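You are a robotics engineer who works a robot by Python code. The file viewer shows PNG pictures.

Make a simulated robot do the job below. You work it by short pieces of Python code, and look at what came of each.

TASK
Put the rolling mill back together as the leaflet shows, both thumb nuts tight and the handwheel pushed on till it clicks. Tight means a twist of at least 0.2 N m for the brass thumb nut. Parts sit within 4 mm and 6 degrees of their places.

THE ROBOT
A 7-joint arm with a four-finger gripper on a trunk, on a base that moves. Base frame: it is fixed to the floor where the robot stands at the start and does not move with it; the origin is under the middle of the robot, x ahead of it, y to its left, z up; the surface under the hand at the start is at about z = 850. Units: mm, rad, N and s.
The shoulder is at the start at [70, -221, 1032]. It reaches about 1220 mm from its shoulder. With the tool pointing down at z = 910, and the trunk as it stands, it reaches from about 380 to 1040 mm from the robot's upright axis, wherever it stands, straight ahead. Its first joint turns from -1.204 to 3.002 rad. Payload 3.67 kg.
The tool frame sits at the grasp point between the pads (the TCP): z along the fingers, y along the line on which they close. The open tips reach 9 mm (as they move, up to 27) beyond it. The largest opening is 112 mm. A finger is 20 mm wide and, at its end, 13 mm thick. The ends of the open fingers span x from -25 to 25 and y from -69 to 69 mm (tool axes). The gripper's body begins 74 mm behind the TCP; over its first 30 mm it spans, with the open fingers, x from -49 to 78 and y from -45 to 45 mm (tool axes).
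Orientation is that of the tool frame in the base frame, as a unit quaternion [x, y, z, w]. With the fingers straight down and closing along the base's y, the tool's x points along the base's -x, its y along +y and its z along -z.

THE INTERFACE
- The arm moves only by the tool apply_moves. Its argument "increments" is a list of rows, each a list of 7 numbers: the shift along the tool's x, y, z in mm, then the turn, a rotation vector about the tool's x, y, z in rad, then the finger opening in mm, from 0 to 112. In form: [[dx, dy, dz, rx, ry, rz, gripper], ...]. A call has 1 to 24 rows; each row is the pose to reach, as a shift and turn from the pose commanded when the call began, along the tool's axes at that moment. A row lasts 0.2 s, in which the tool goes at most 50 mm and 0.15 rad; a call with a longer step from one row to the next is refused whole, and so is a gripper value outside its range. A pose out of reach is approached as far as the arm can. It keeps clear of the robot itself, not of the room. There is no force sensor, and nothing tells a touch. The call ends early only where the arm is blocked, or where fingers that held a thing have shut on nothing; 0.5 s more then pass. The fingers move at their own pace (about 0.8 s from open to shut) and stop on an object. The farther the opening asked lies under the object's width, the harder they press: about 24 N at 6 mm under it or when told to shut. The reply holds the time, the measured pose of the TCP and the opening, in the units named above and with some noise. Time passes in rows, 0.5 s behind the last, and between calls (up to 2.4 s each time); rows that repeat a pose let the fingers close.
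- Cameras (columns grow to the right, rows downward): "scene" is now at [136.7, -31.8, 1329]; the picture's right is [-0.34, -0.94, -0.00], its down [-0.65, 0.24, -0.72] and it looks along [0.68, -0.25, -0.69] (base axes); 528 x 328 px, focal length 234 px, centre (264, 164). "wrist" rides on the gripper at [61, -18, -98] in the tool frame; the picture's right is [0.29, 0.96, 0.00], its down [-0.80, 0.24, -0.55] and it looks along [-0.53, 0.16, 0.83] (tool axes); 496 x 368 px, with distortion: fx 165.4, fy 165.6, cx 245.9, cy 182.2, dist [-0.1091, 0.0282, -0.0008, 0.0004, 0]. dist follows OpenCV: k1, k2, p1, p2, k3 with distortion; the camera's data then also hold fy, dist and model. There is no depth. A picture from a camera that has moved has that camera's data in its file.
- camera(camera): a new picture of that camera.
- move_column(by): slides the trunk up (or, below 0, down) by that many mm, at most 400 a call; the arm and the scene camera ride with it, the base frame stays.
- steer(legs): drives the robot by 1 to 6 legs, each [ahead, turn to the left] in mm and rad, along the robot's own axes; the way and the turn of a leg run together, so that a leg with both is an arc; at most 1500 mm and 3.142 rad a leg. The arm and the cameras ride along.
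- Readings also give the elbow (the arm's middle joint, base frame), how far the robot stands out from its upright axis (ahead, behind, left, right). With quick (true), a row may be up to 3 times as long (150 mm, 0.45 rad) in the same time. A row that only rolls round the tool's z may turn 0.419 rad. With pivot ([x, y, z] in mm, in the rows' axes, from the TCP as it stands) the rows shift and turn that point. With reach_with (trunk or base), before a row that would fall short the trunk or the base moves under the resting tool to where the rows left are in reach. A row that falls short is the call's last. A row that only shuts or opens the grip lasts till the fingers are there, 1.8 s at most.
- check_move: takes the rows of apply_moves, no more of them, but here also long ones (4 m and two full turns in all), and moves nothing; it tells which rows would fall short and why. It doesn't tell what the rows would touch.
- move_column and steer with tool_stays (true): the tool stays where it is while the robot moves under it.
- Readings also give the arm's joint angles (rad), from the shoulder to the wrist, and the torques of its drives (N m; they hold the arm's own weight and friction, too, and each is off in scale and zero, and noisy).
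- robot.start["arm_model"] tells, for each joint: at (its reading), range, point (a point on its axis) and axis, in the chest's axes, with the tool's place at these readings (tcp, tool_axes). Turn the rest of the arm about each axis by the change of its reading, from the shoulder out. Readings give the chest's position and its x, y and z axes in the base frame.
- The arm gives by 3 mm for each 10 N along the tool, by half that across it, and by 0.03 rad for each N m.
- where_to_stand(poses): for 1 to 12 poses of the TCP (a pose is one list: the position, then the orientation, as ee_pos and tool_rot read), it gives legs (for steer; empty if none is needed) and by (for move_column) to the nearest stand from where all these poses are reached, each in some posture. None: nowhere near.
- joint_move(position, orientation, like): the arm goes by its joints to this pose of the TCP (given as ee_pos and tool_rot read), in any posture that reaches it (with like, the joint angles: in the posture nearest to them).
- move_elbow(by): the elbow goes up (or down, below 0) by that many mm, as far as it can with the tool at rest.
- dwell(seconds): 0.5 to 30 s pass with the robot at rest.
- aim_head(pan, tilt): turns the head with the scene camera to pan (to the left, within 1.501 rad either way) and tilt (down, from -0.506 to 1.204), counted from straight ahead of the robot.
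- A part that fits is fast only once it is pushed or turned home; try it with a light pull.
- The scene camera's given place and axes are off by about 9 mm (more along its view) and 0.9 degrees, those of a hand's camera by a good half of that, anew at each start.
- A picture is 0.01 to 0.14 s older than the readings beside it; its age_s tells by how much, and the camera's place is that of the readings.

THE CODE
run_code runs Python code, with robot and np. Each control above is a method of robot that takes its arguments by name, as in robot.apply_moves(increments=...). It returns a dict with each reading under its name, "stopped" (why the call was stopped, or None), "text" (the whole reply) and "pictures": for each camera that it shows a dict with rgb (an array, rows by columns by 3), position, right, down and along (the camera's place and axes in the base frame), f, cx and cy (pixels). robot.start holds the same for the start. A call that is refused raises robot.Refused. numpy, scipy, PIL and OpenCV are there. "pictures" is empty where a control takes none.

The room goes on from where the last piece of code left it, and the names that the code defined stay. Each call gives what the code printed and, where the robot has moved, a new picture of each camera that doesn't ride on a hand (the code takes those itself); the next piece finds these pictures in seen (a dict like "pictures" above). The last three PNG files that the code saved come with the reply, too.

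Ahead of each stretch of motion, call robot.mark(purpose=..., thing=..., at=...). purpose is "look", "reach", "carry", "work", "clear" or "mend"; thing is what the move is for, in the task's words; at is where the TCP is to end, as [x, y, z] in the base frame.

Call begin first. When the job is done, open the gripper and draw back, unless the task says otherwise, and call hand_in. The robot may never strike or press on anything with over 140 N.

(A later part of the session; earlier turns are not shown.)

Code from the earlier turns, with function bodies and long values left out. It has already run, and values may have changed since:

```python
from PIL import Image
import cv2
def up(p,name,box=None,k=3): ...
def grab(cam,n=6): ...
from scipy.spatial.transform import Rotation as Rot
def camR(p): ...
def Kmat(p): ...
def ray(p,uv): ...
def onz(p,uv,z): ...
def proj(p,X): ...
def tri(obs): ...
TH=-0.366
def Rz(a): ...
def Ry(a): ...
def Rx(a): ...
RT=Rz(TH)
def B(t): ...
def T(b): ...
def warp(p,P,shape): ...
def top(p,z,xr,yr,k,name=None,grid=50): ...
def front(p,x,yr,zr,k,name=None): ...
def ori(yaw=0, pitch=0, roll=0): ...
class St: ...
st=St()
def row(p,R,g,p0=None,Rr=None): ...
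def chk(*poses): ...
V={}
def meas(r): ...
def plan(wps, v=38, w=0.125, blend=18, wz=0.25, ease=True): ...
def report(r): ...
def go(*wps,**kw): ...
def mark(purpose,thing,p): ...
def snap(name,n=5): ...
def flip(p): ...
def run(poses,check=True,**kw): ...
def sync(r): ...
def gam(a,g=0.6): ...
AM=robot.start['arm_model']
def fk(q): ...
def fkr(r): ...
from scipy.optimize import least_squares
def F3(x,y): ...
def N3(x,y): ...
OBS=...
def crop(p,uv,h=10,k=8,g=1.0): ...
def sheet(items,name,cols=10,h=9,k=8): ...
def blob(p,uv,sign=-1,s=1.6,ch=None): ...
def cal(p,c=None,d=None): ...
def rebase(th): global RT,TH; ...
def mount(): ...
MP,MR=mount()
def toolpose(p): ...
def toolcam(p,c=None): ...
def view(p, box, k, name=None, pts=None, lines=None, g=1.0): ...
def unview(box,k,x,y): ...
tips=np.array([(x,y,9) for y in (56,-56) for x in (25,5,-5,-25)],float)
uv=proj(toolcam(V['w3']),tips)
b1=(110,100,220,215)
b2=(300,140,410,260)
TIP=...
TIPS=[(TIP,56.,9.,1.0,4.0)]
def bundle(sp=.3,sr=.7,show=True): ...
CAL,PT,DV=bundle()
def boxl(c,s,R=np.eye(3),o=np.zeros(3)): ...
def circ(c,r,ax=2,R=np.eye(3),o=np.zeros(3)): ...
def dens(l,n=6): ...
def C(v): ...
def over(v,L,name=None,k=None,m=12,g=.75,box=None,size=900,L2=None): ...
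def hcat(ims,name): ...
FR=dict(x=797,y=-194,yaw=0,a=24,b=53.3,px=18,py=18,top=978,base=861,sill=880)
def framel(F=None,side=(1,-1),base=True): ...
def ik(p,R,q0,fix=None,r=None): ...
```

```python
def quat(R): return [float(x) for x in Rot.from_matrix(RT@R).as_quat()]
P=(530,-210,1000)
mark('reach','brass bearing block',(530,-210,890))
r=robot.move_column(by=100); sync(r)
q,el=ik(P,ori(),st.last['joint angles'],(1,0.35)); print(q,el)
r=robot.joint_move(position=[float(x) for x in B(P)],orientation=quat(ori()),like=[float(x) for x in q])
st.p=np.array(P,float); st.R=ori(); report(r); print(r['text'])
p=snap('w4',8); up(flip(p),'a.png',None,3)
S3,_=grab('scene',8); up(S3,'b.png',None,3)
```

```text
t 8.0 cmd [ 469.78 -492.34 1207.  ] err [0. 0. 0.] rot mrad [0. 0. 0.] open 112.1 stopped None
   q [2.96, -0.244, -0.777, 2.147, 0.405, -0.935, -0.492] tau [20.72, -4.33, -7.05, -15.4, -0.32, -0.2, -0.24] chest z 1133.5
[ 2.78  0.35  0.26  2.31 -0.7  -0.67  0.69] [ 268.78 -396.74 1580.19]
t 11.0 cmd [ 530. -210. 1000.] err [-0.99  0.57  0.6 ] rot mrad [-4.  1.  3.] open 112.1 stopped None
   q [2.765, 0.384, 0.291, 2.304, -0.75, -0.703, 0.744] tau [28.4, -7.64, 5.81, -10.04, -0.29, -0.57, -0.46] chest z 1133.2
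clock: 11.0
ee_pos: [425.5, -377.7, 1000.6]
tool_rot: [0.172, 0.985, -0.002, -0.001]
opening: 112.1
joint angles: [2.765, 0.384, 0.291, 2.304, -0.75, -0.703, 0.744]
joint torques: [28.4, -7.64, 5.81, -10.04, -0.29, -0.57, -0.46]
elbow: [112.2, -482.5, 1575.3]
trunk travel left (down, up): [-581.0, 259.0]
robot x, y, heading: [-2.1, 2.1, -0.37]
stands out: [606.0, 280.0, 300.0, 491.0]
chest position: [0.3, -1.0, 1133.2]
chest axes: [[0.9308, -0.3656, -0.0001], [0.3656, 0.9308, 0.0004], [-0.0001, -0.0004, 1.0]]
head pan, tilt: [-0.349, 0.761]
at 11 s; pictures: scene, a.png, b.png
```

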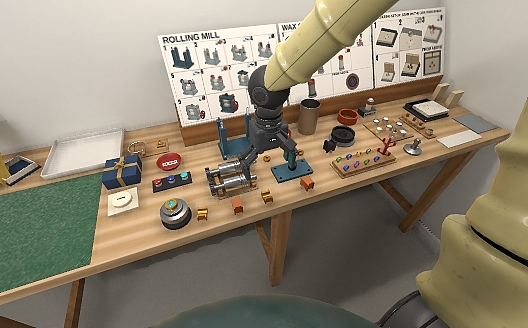

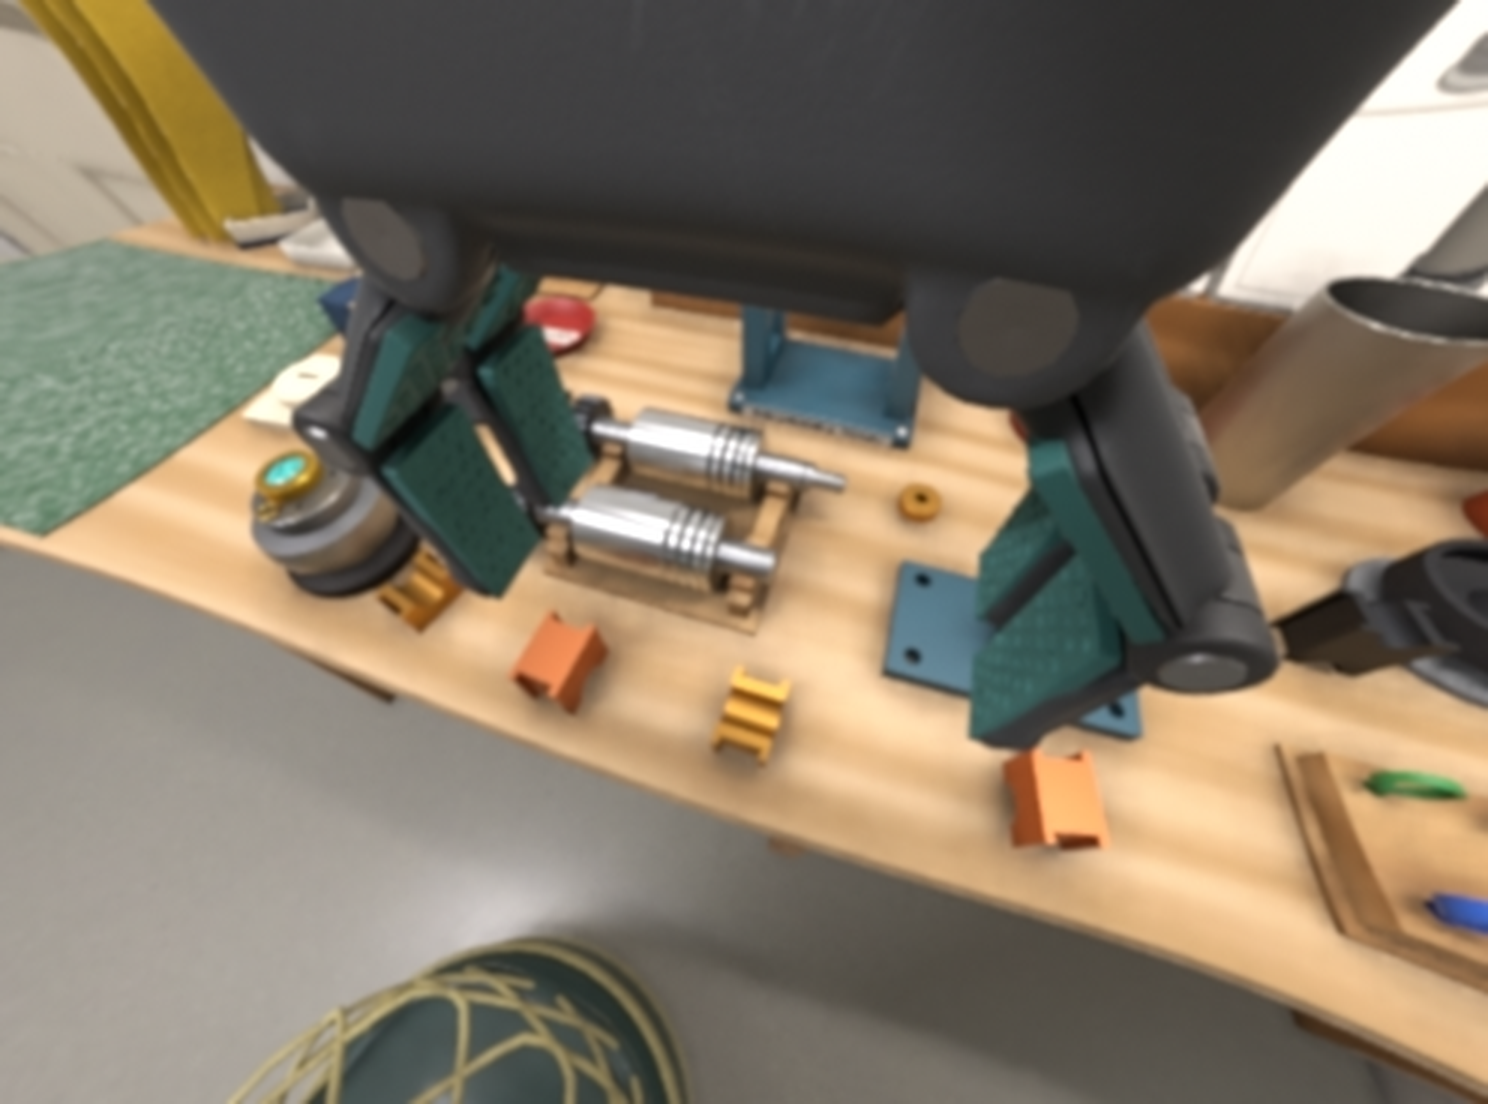

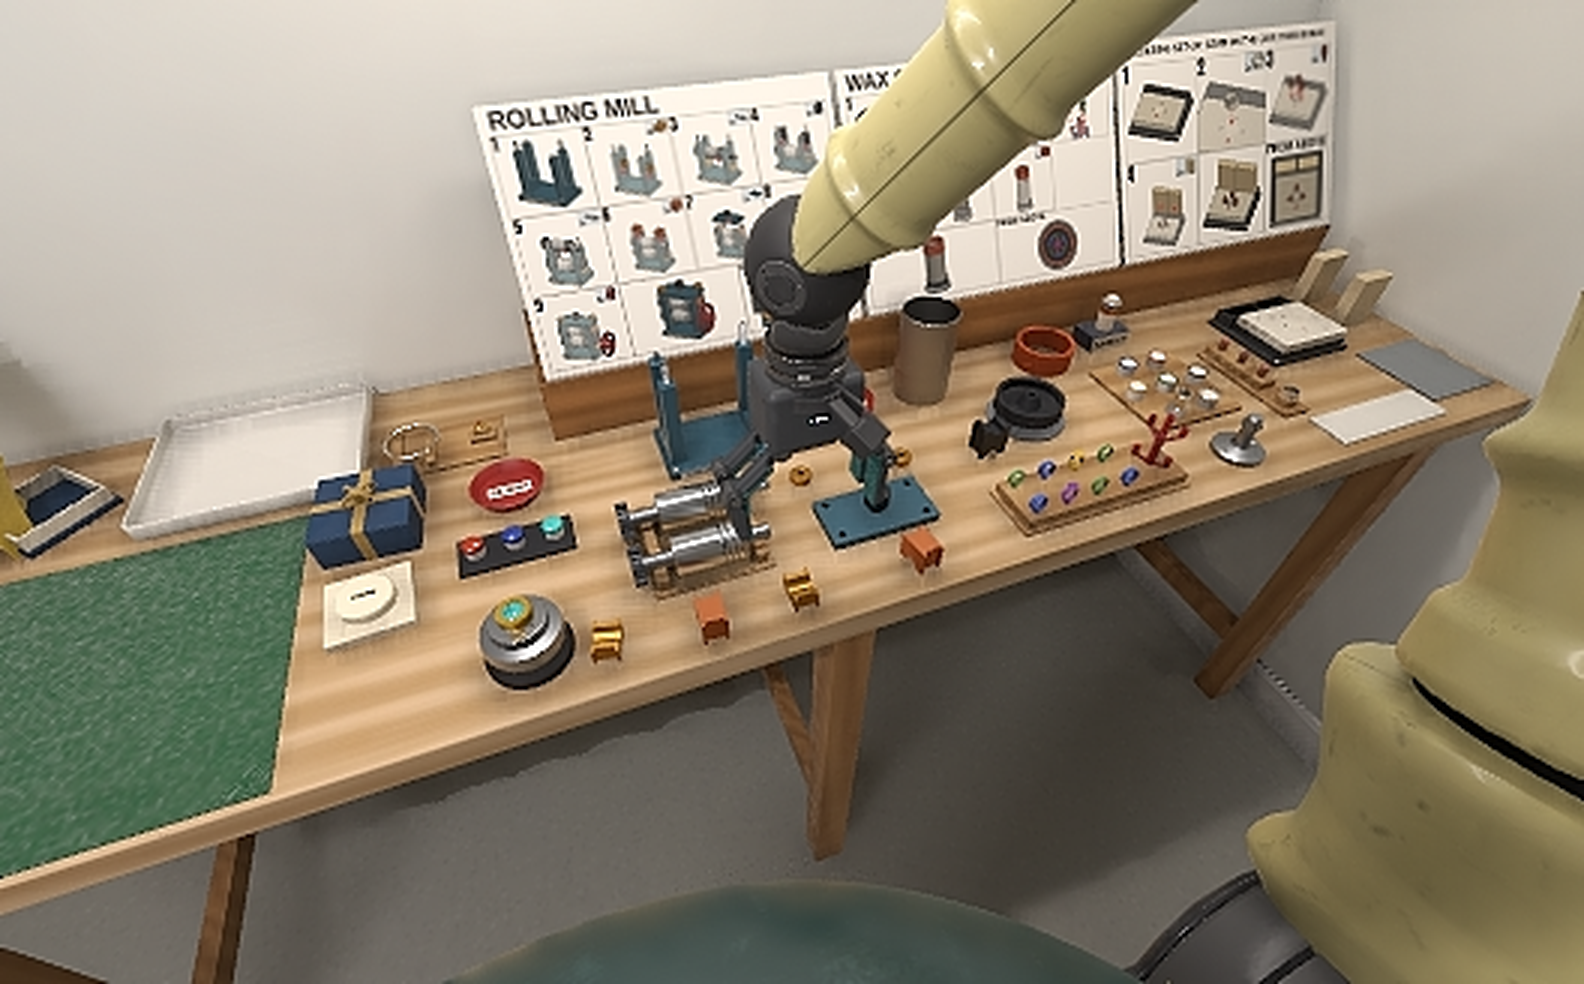

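```python
up(gam(S3['rgb'],.7),'a.png',(290,70,510,190),7)
up(gam(S3['rgb'],.7),'b.png',(90,110,320,240),7)
up(gam(flip(V['w1']),.6),'c.png',(280,225,400,320),10)
```

```text
at 11 s; pictures: a.png, b.png, c.png
```

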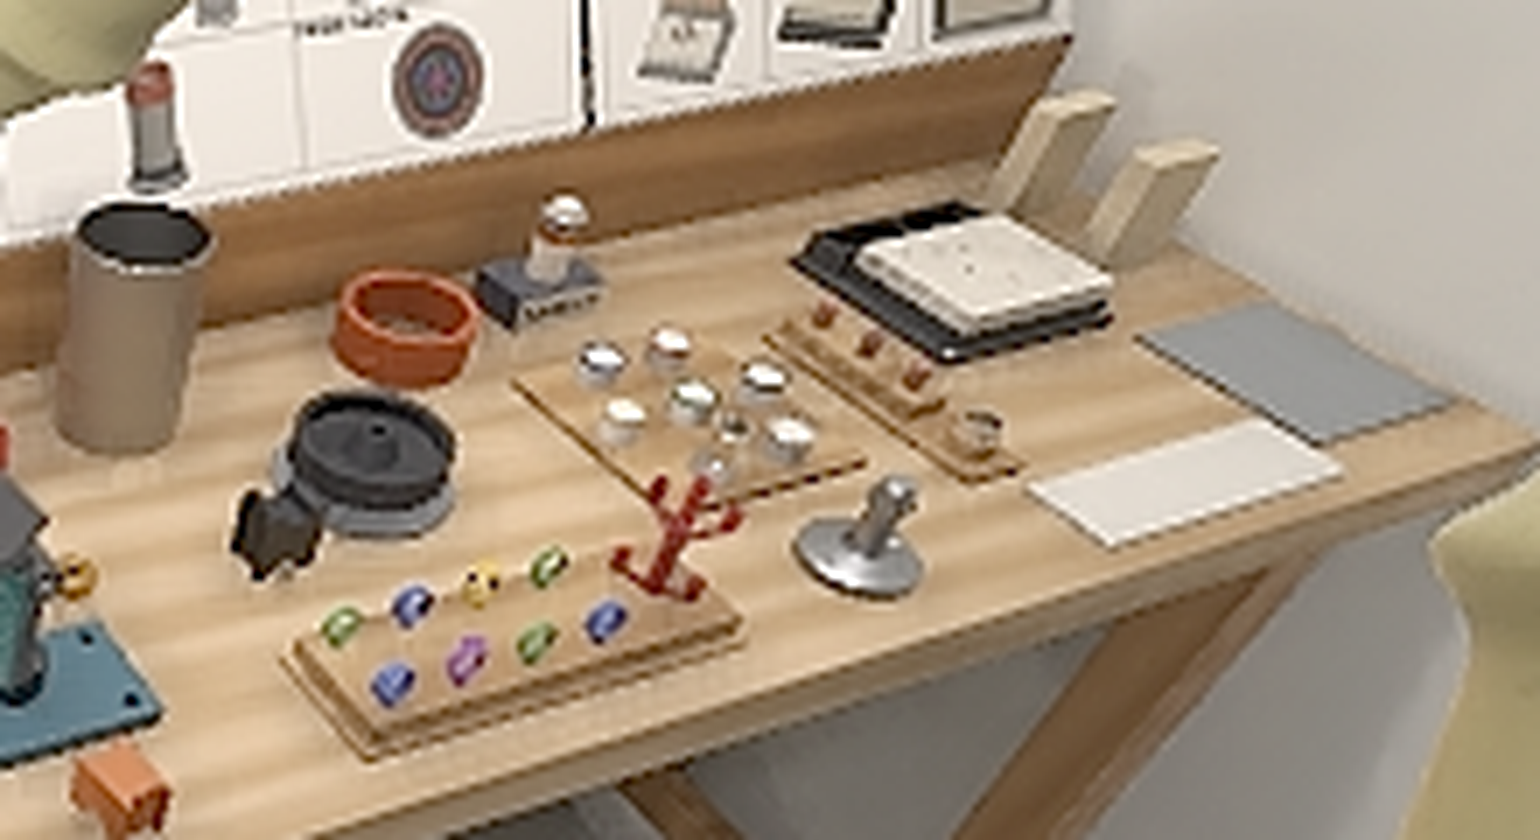

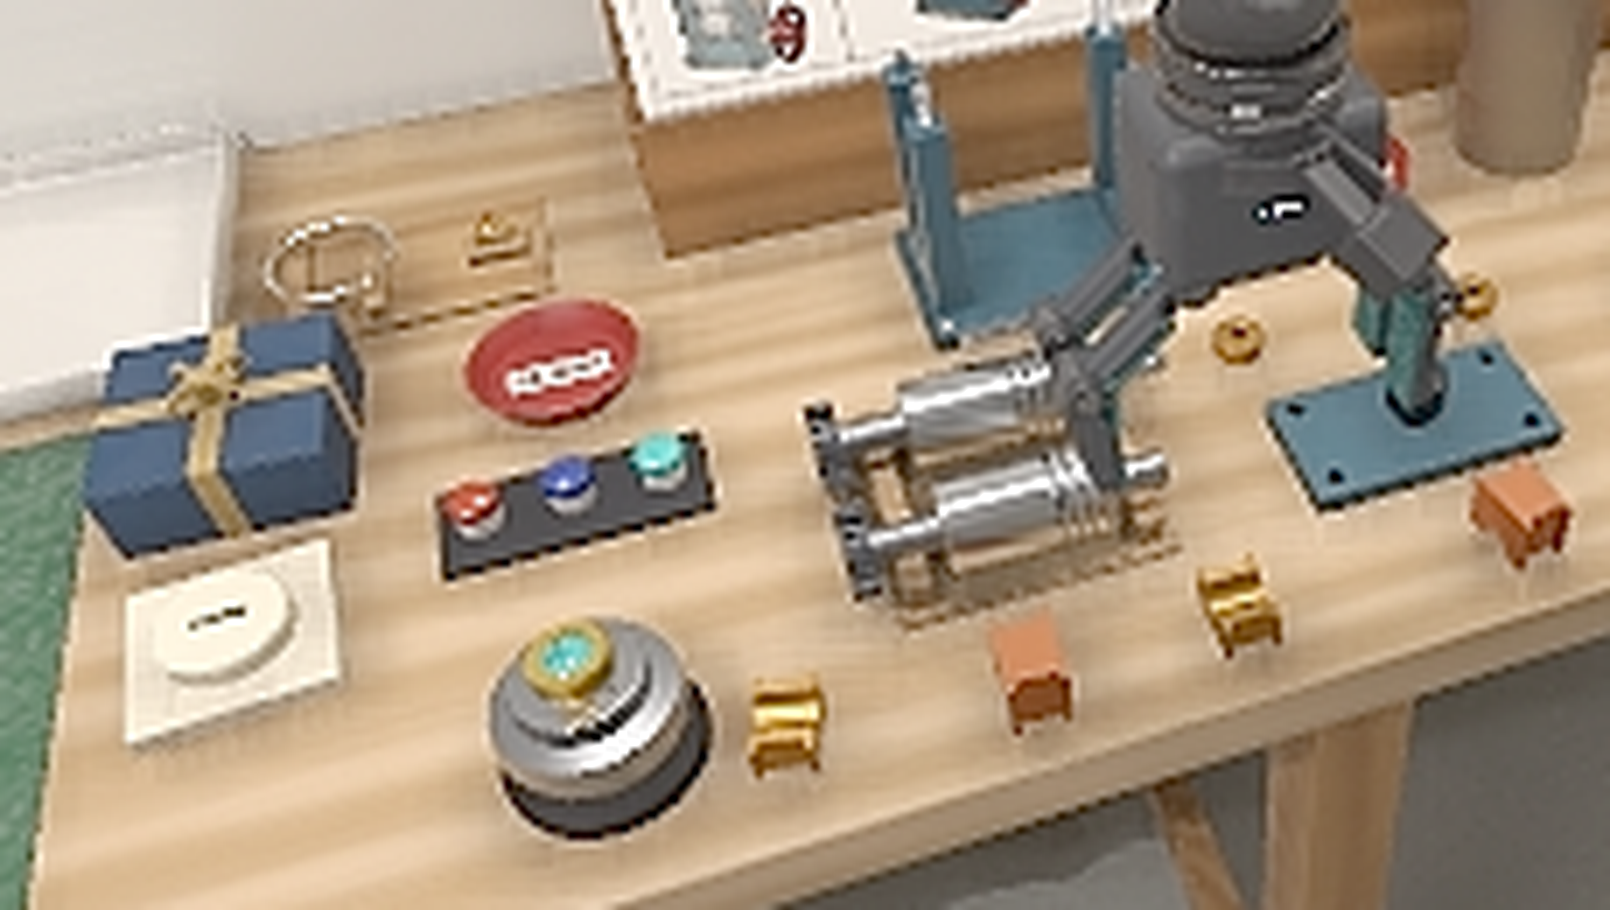

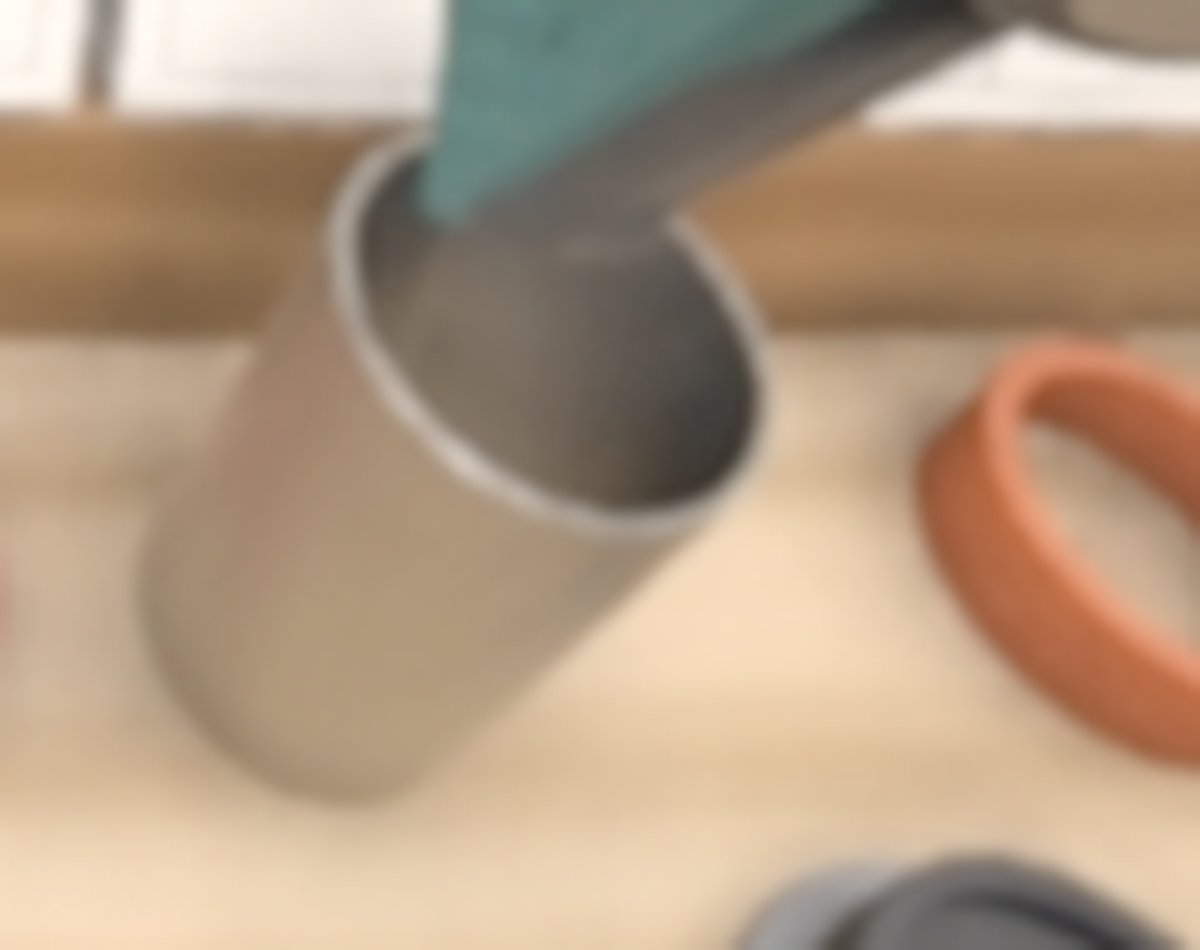

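```python
mark('look','second dark block',st.p)
r=robot.aim_head(pan=1.3,tilt=0.6); report(r)
S4,_=grab('scene',8); up(S4,'a.png',None,3)
```

```text
t 13.1 cmd [ 530. -210. 1000.] err [-0.93  0.38  0.6 ] rot mrad [-2.  2.  3.] open 112.1 stopped None
   q [2.765, 0.384, 0.29, 2.304, -0.749, -0.703, 0.742] tau [28.67, -7.94, 6.13, -10.89, -0.12, -0.35, -0.44] chest z 1133.2
at 13 s; pictures: scene, a.png
```

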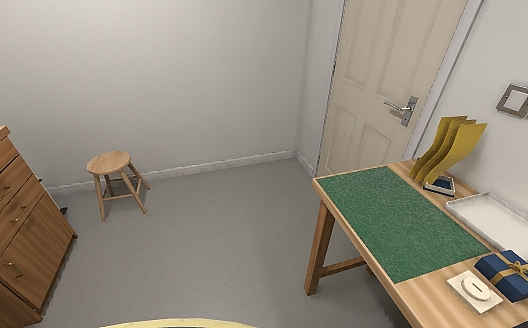

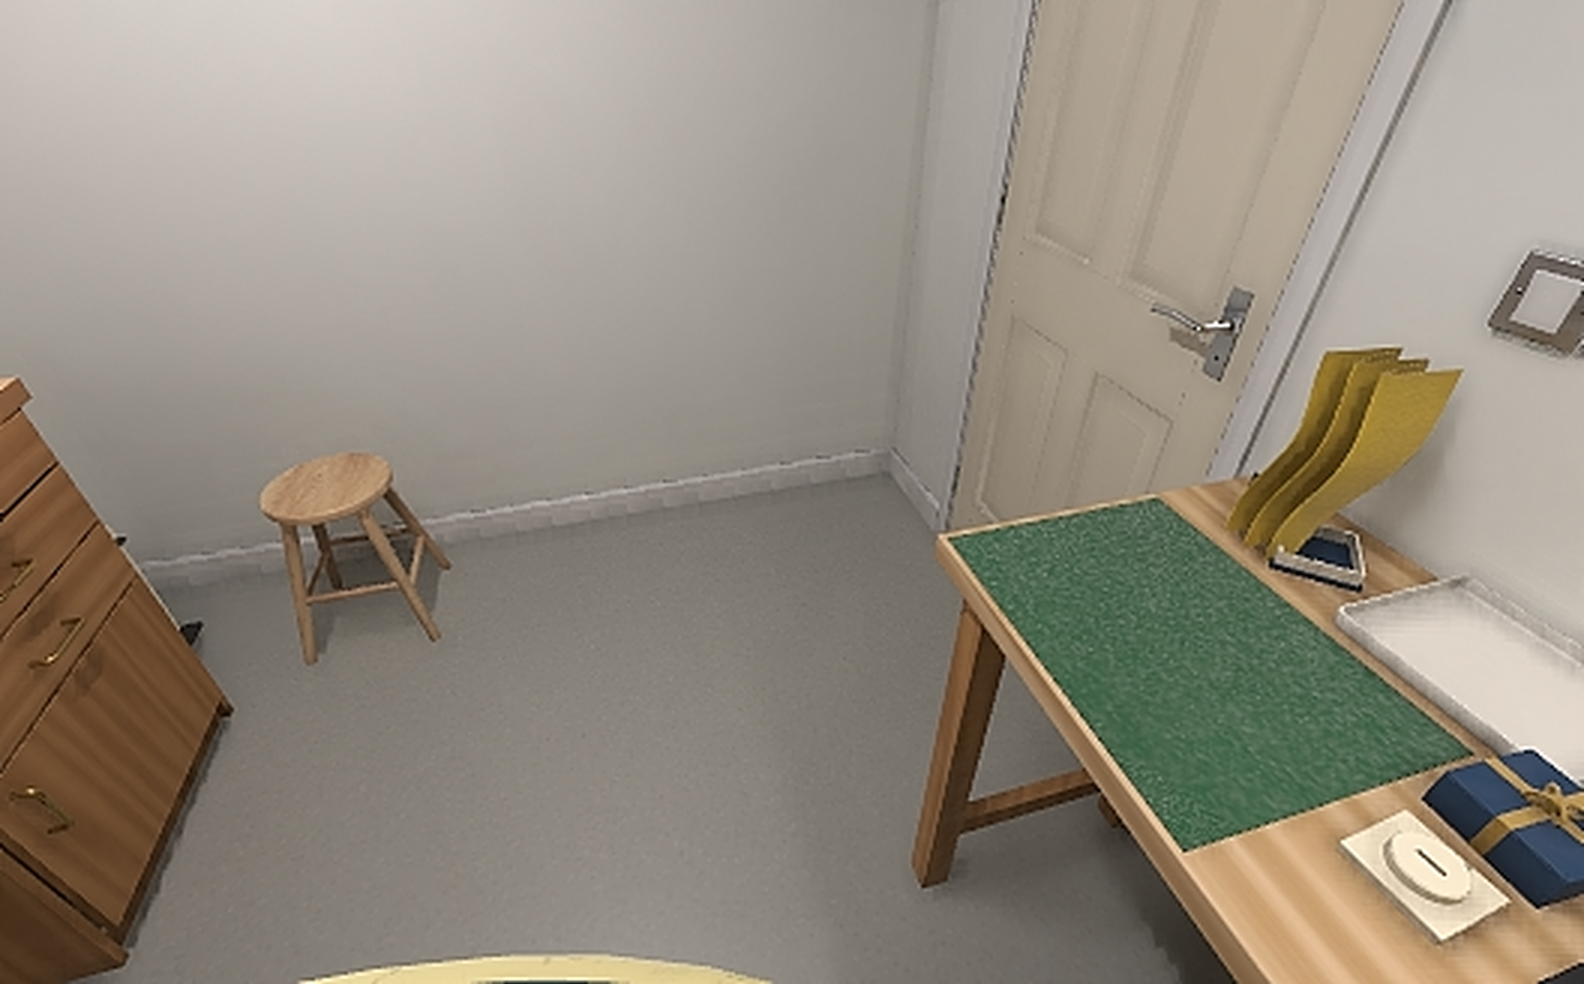

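```python
up(gam(S4['rgb'],.8),'a.png',(390,135,470,205),14)
print(T(onz(S4,(417.3,158.5),895)),T(onz(S4,(413,160),853)),T(onz(S4,(312,178),853)))
hcat([view(V['w4'],(30,40,110,100),9),view(V['w2'],(0,90,80,150),9)],'b.png')
up(gam(S3['rgb'],.8),'c.png',(0,130,60,200),12)
```

```text
[955.41 707.43 895.  ] [993.39 750.08 853.  ] [490.36 763.83 853.  ]
at 13 s; pictures: a.png, b.png, c.png
```

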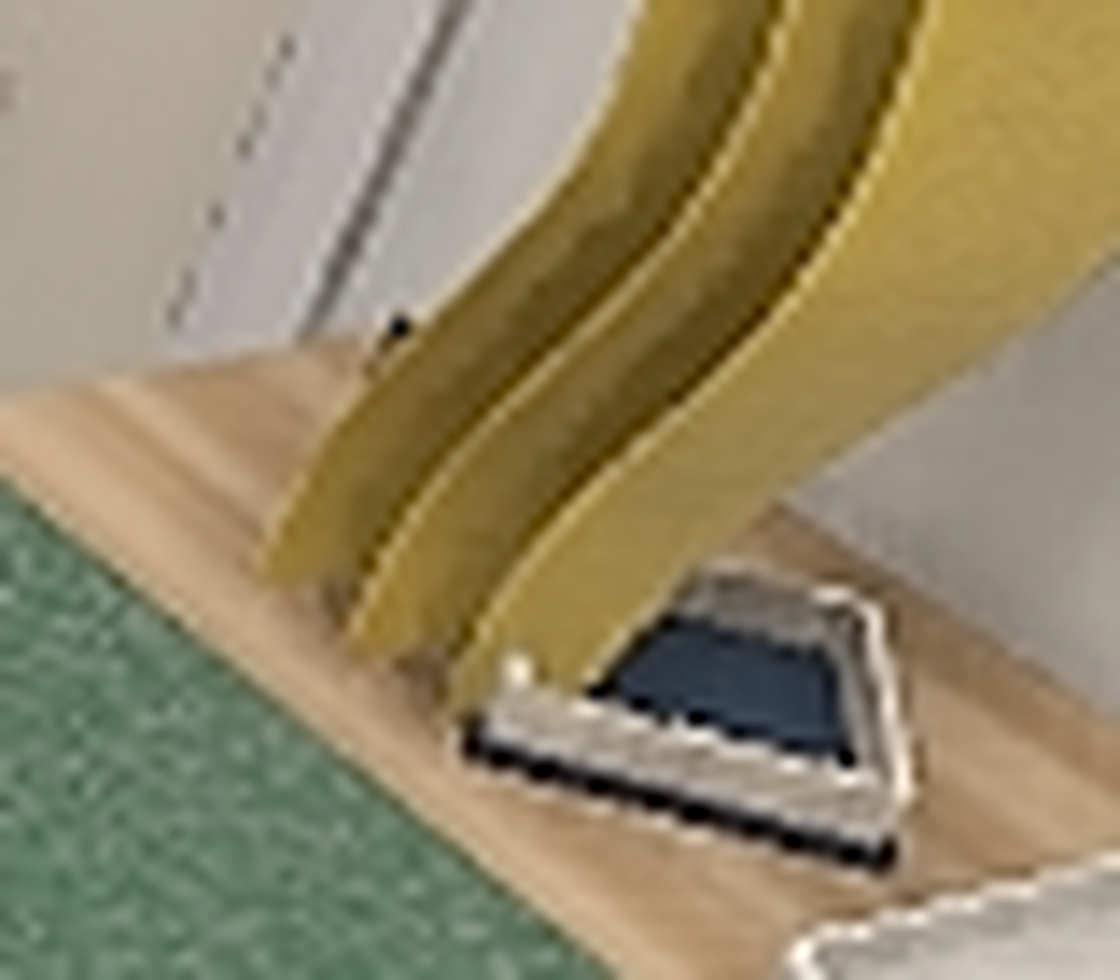

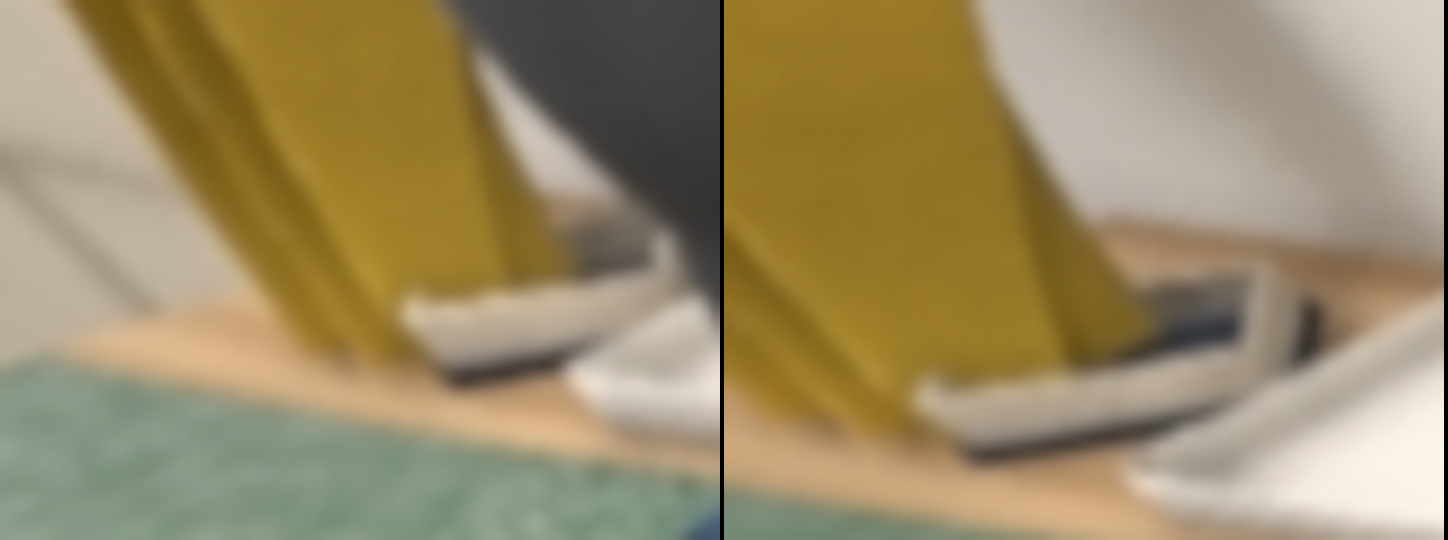

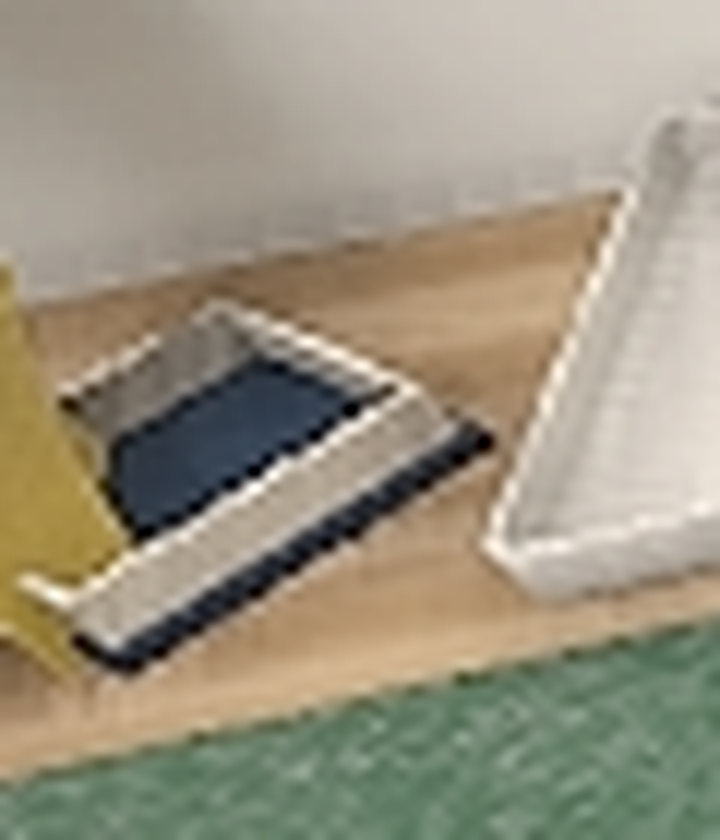

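```python
def addobs(v,d):
    for n,uv in d.items(): OBS.setdefault(n,{})[v]=uv
def auto(v,names):
    for n in names:
        uv=proj(cal(V[v]),B(PT[n]))[0]
        uv=blob(V[v],uv,1,1.4,2) if n[0]=='b' else blob(V[v],uv)
        OBS[n][v]=uv
auto('w4',['nut1','hBL','hFL','hFR','bFL','bFR'])
CAL,PT,DV=bundle(show=False); print(DV['w4'],PT['hFL'],PT['nut1'])
for a in [((737,667),(545,900)),((791,679),(595,906)),((769,752),(567,994)),((711,741),(518,985))]:
    X,e=tri([(C('w4'),F3(*a[0])),(C('w2'),F3(*a[1]))]); print(T(X),e)
mark('reach','brass bearing block',(535,-210,890))
r=robot.aim_head(pan=-0.2,tilt=0.7)
go(((533,-210,925),ori(),56))
p=snap('w5',8); up(flip(p),'a.png',None,3); view(p,(200,150,320,260),10,'b.png');
```

```text
cal [  0.17  -1.74  -0.79 -15.86  -1.29  -8.44] sd [0.32 1.13 1.38 2.09 2.14 1.12] cost 29.12697330874676 fingers [24.71  5.08 56.05  5.88] [0.29 0.18 0.59 1.96] [array([0.26, 0.16, 0.53, 0.4 , 0.18, 0.09, 0.89, 0.45])]
[-0.02  0.02  0.02 -0.04  0.07  0.17] [ 588.54 -281.36  861.85] [ 695.7  -273.65  864.78]
[ 552.97 -197.79  871.2 ] [0.37054963126578394, 0.3237832364887416]
[ 556.37 -224.41  866.71] [0.09628778533756034, 0.0843680669428451]
[ 517.15 -224.92  877.1 ] [0.8291021228206167, 0.733968580902815]
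[ 515.12 -198.9   873.48] [0.5099447622728689, 0.4497554271050457]
t 16.3 cmd [ 533. -210.  925.] err [-0.94  3.6  -0.  ] rot mrad [-2.  2.  3.] open 56.0 stopped None
   q [2.632, 0.302, 0.243, 2.314, -0.831, -0.527, 0.808] tau [31.47, -5.37, 5.25, -7.5, -0.4, -0.43, -0.32] chest z 1133.4
at 16 s; pictures: scene, a.png, b.png
```

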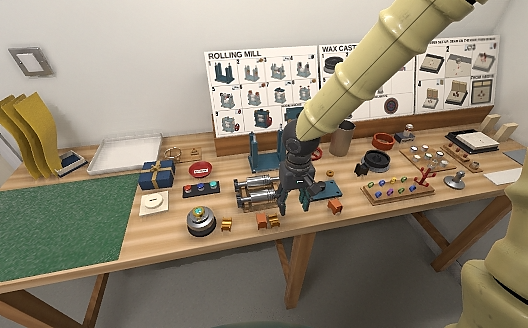

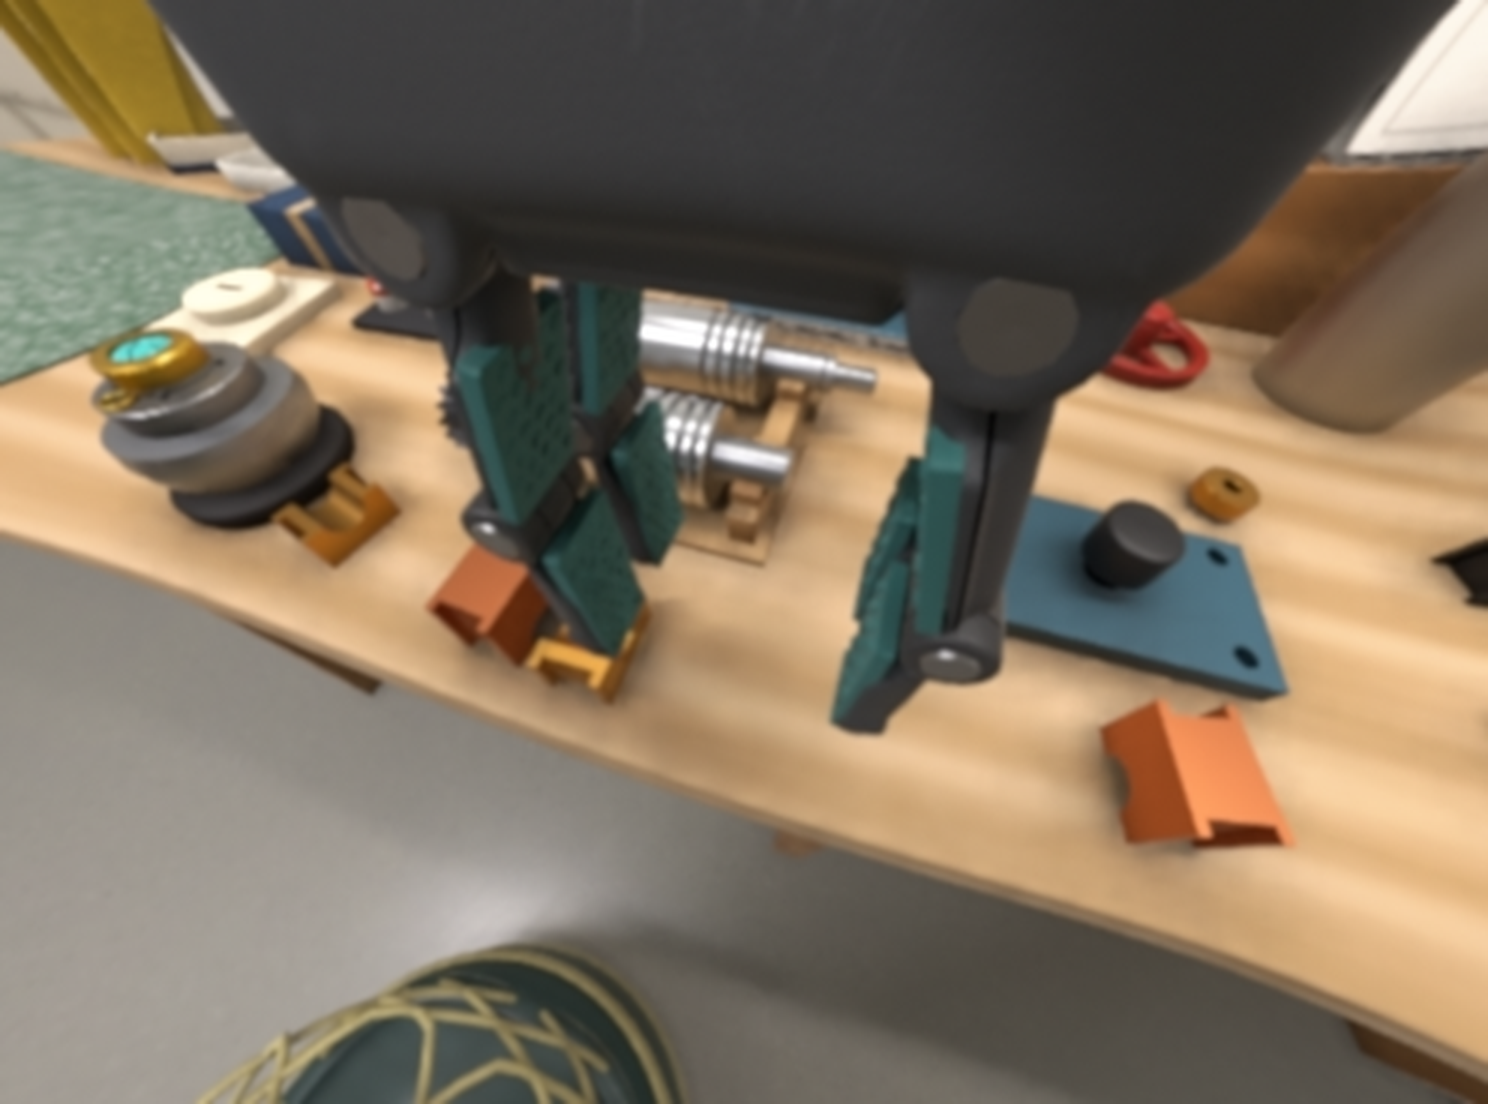

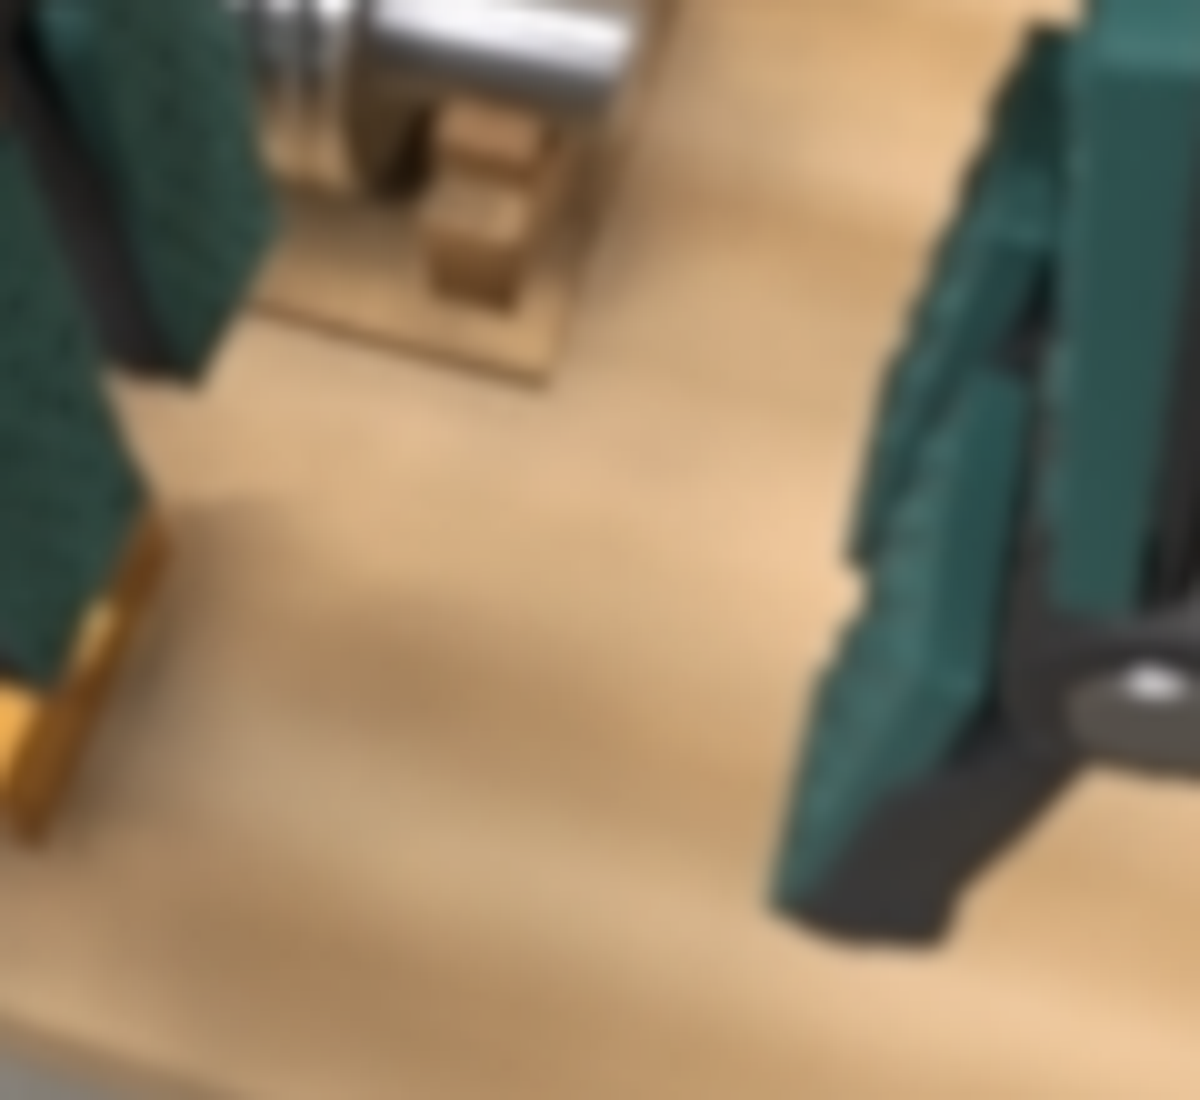

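```python
S5,_=grab('scene',8)
p=snap('w5b',8)
hcat([view(V['w5'],(130,165,230,245),7),view(p,(130,165,230,245),7)],'a.png')
up(S5,'b.png',(200,165,360,245),9)
del V['w5b']
auto('w5',['nut2','hBR','hFR'])
CAL,PT,DV=bundle(show=False); print(DV['w5'])
print(toolpose(V['w4'])[0],toolpose(V['w5'])[0])
def blockl(x,y,z,yaw,h,Lx=40,Wy=27,core=28,gap=20,R=None):
    a,b,c,d=Lx/2,Wy/2,core/2,gap/2
    o=np.array([(a,b),(a,d),(c,d),(c,-d),(a,-d),(a,-b),(-a,-b),(-a,-d),(-c,-d),(-c,d),(-a,d),(-a,b),(a,b)])
    R=Rz(yaw) if R is None else R; t=np.array([x,y,z])
    L=[np.c_[o,np.full(len(o),zz)] for zz in (0,h)]+[np.array([(sx*a,sy*b,0),(sx*a,sy*b,h)]) for sx in (1,-1) for sy in (1,-1)]
    return [l@R.T+t for l in L]
hcat([over('w4',blockl(535.5,-211.5,853,0.02,20),size=600),over('w5',blockl(531,-353,853,0.2,32),size=600)],'c.png')
```

```text
cal [  0.22  -2.09  -0.72 -16.51  -1.64  -8.42] sd [0.32 1.1  1.37 2.   2.12 1.1 ] cost 32.8644391225477 fingers [24.79  5.1  56.21  6.39] [0.29 0.18 0.58 1.92] [array([0.27, 0.15, 0.53, 0.41, 0.17, 0.09, 0.91, 0.44])]
[-0.2   0.07 -0.11  0.17  0.2  -0.15]
[ 530.82 -209.62  998.57] [ 533.23 -207.58  925.31]
w4 (224, 207, 275, 267) 10
w5 (355, 221, 453, 299) 6
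at 16 s; pictures: a.png, b.png, c.png
```

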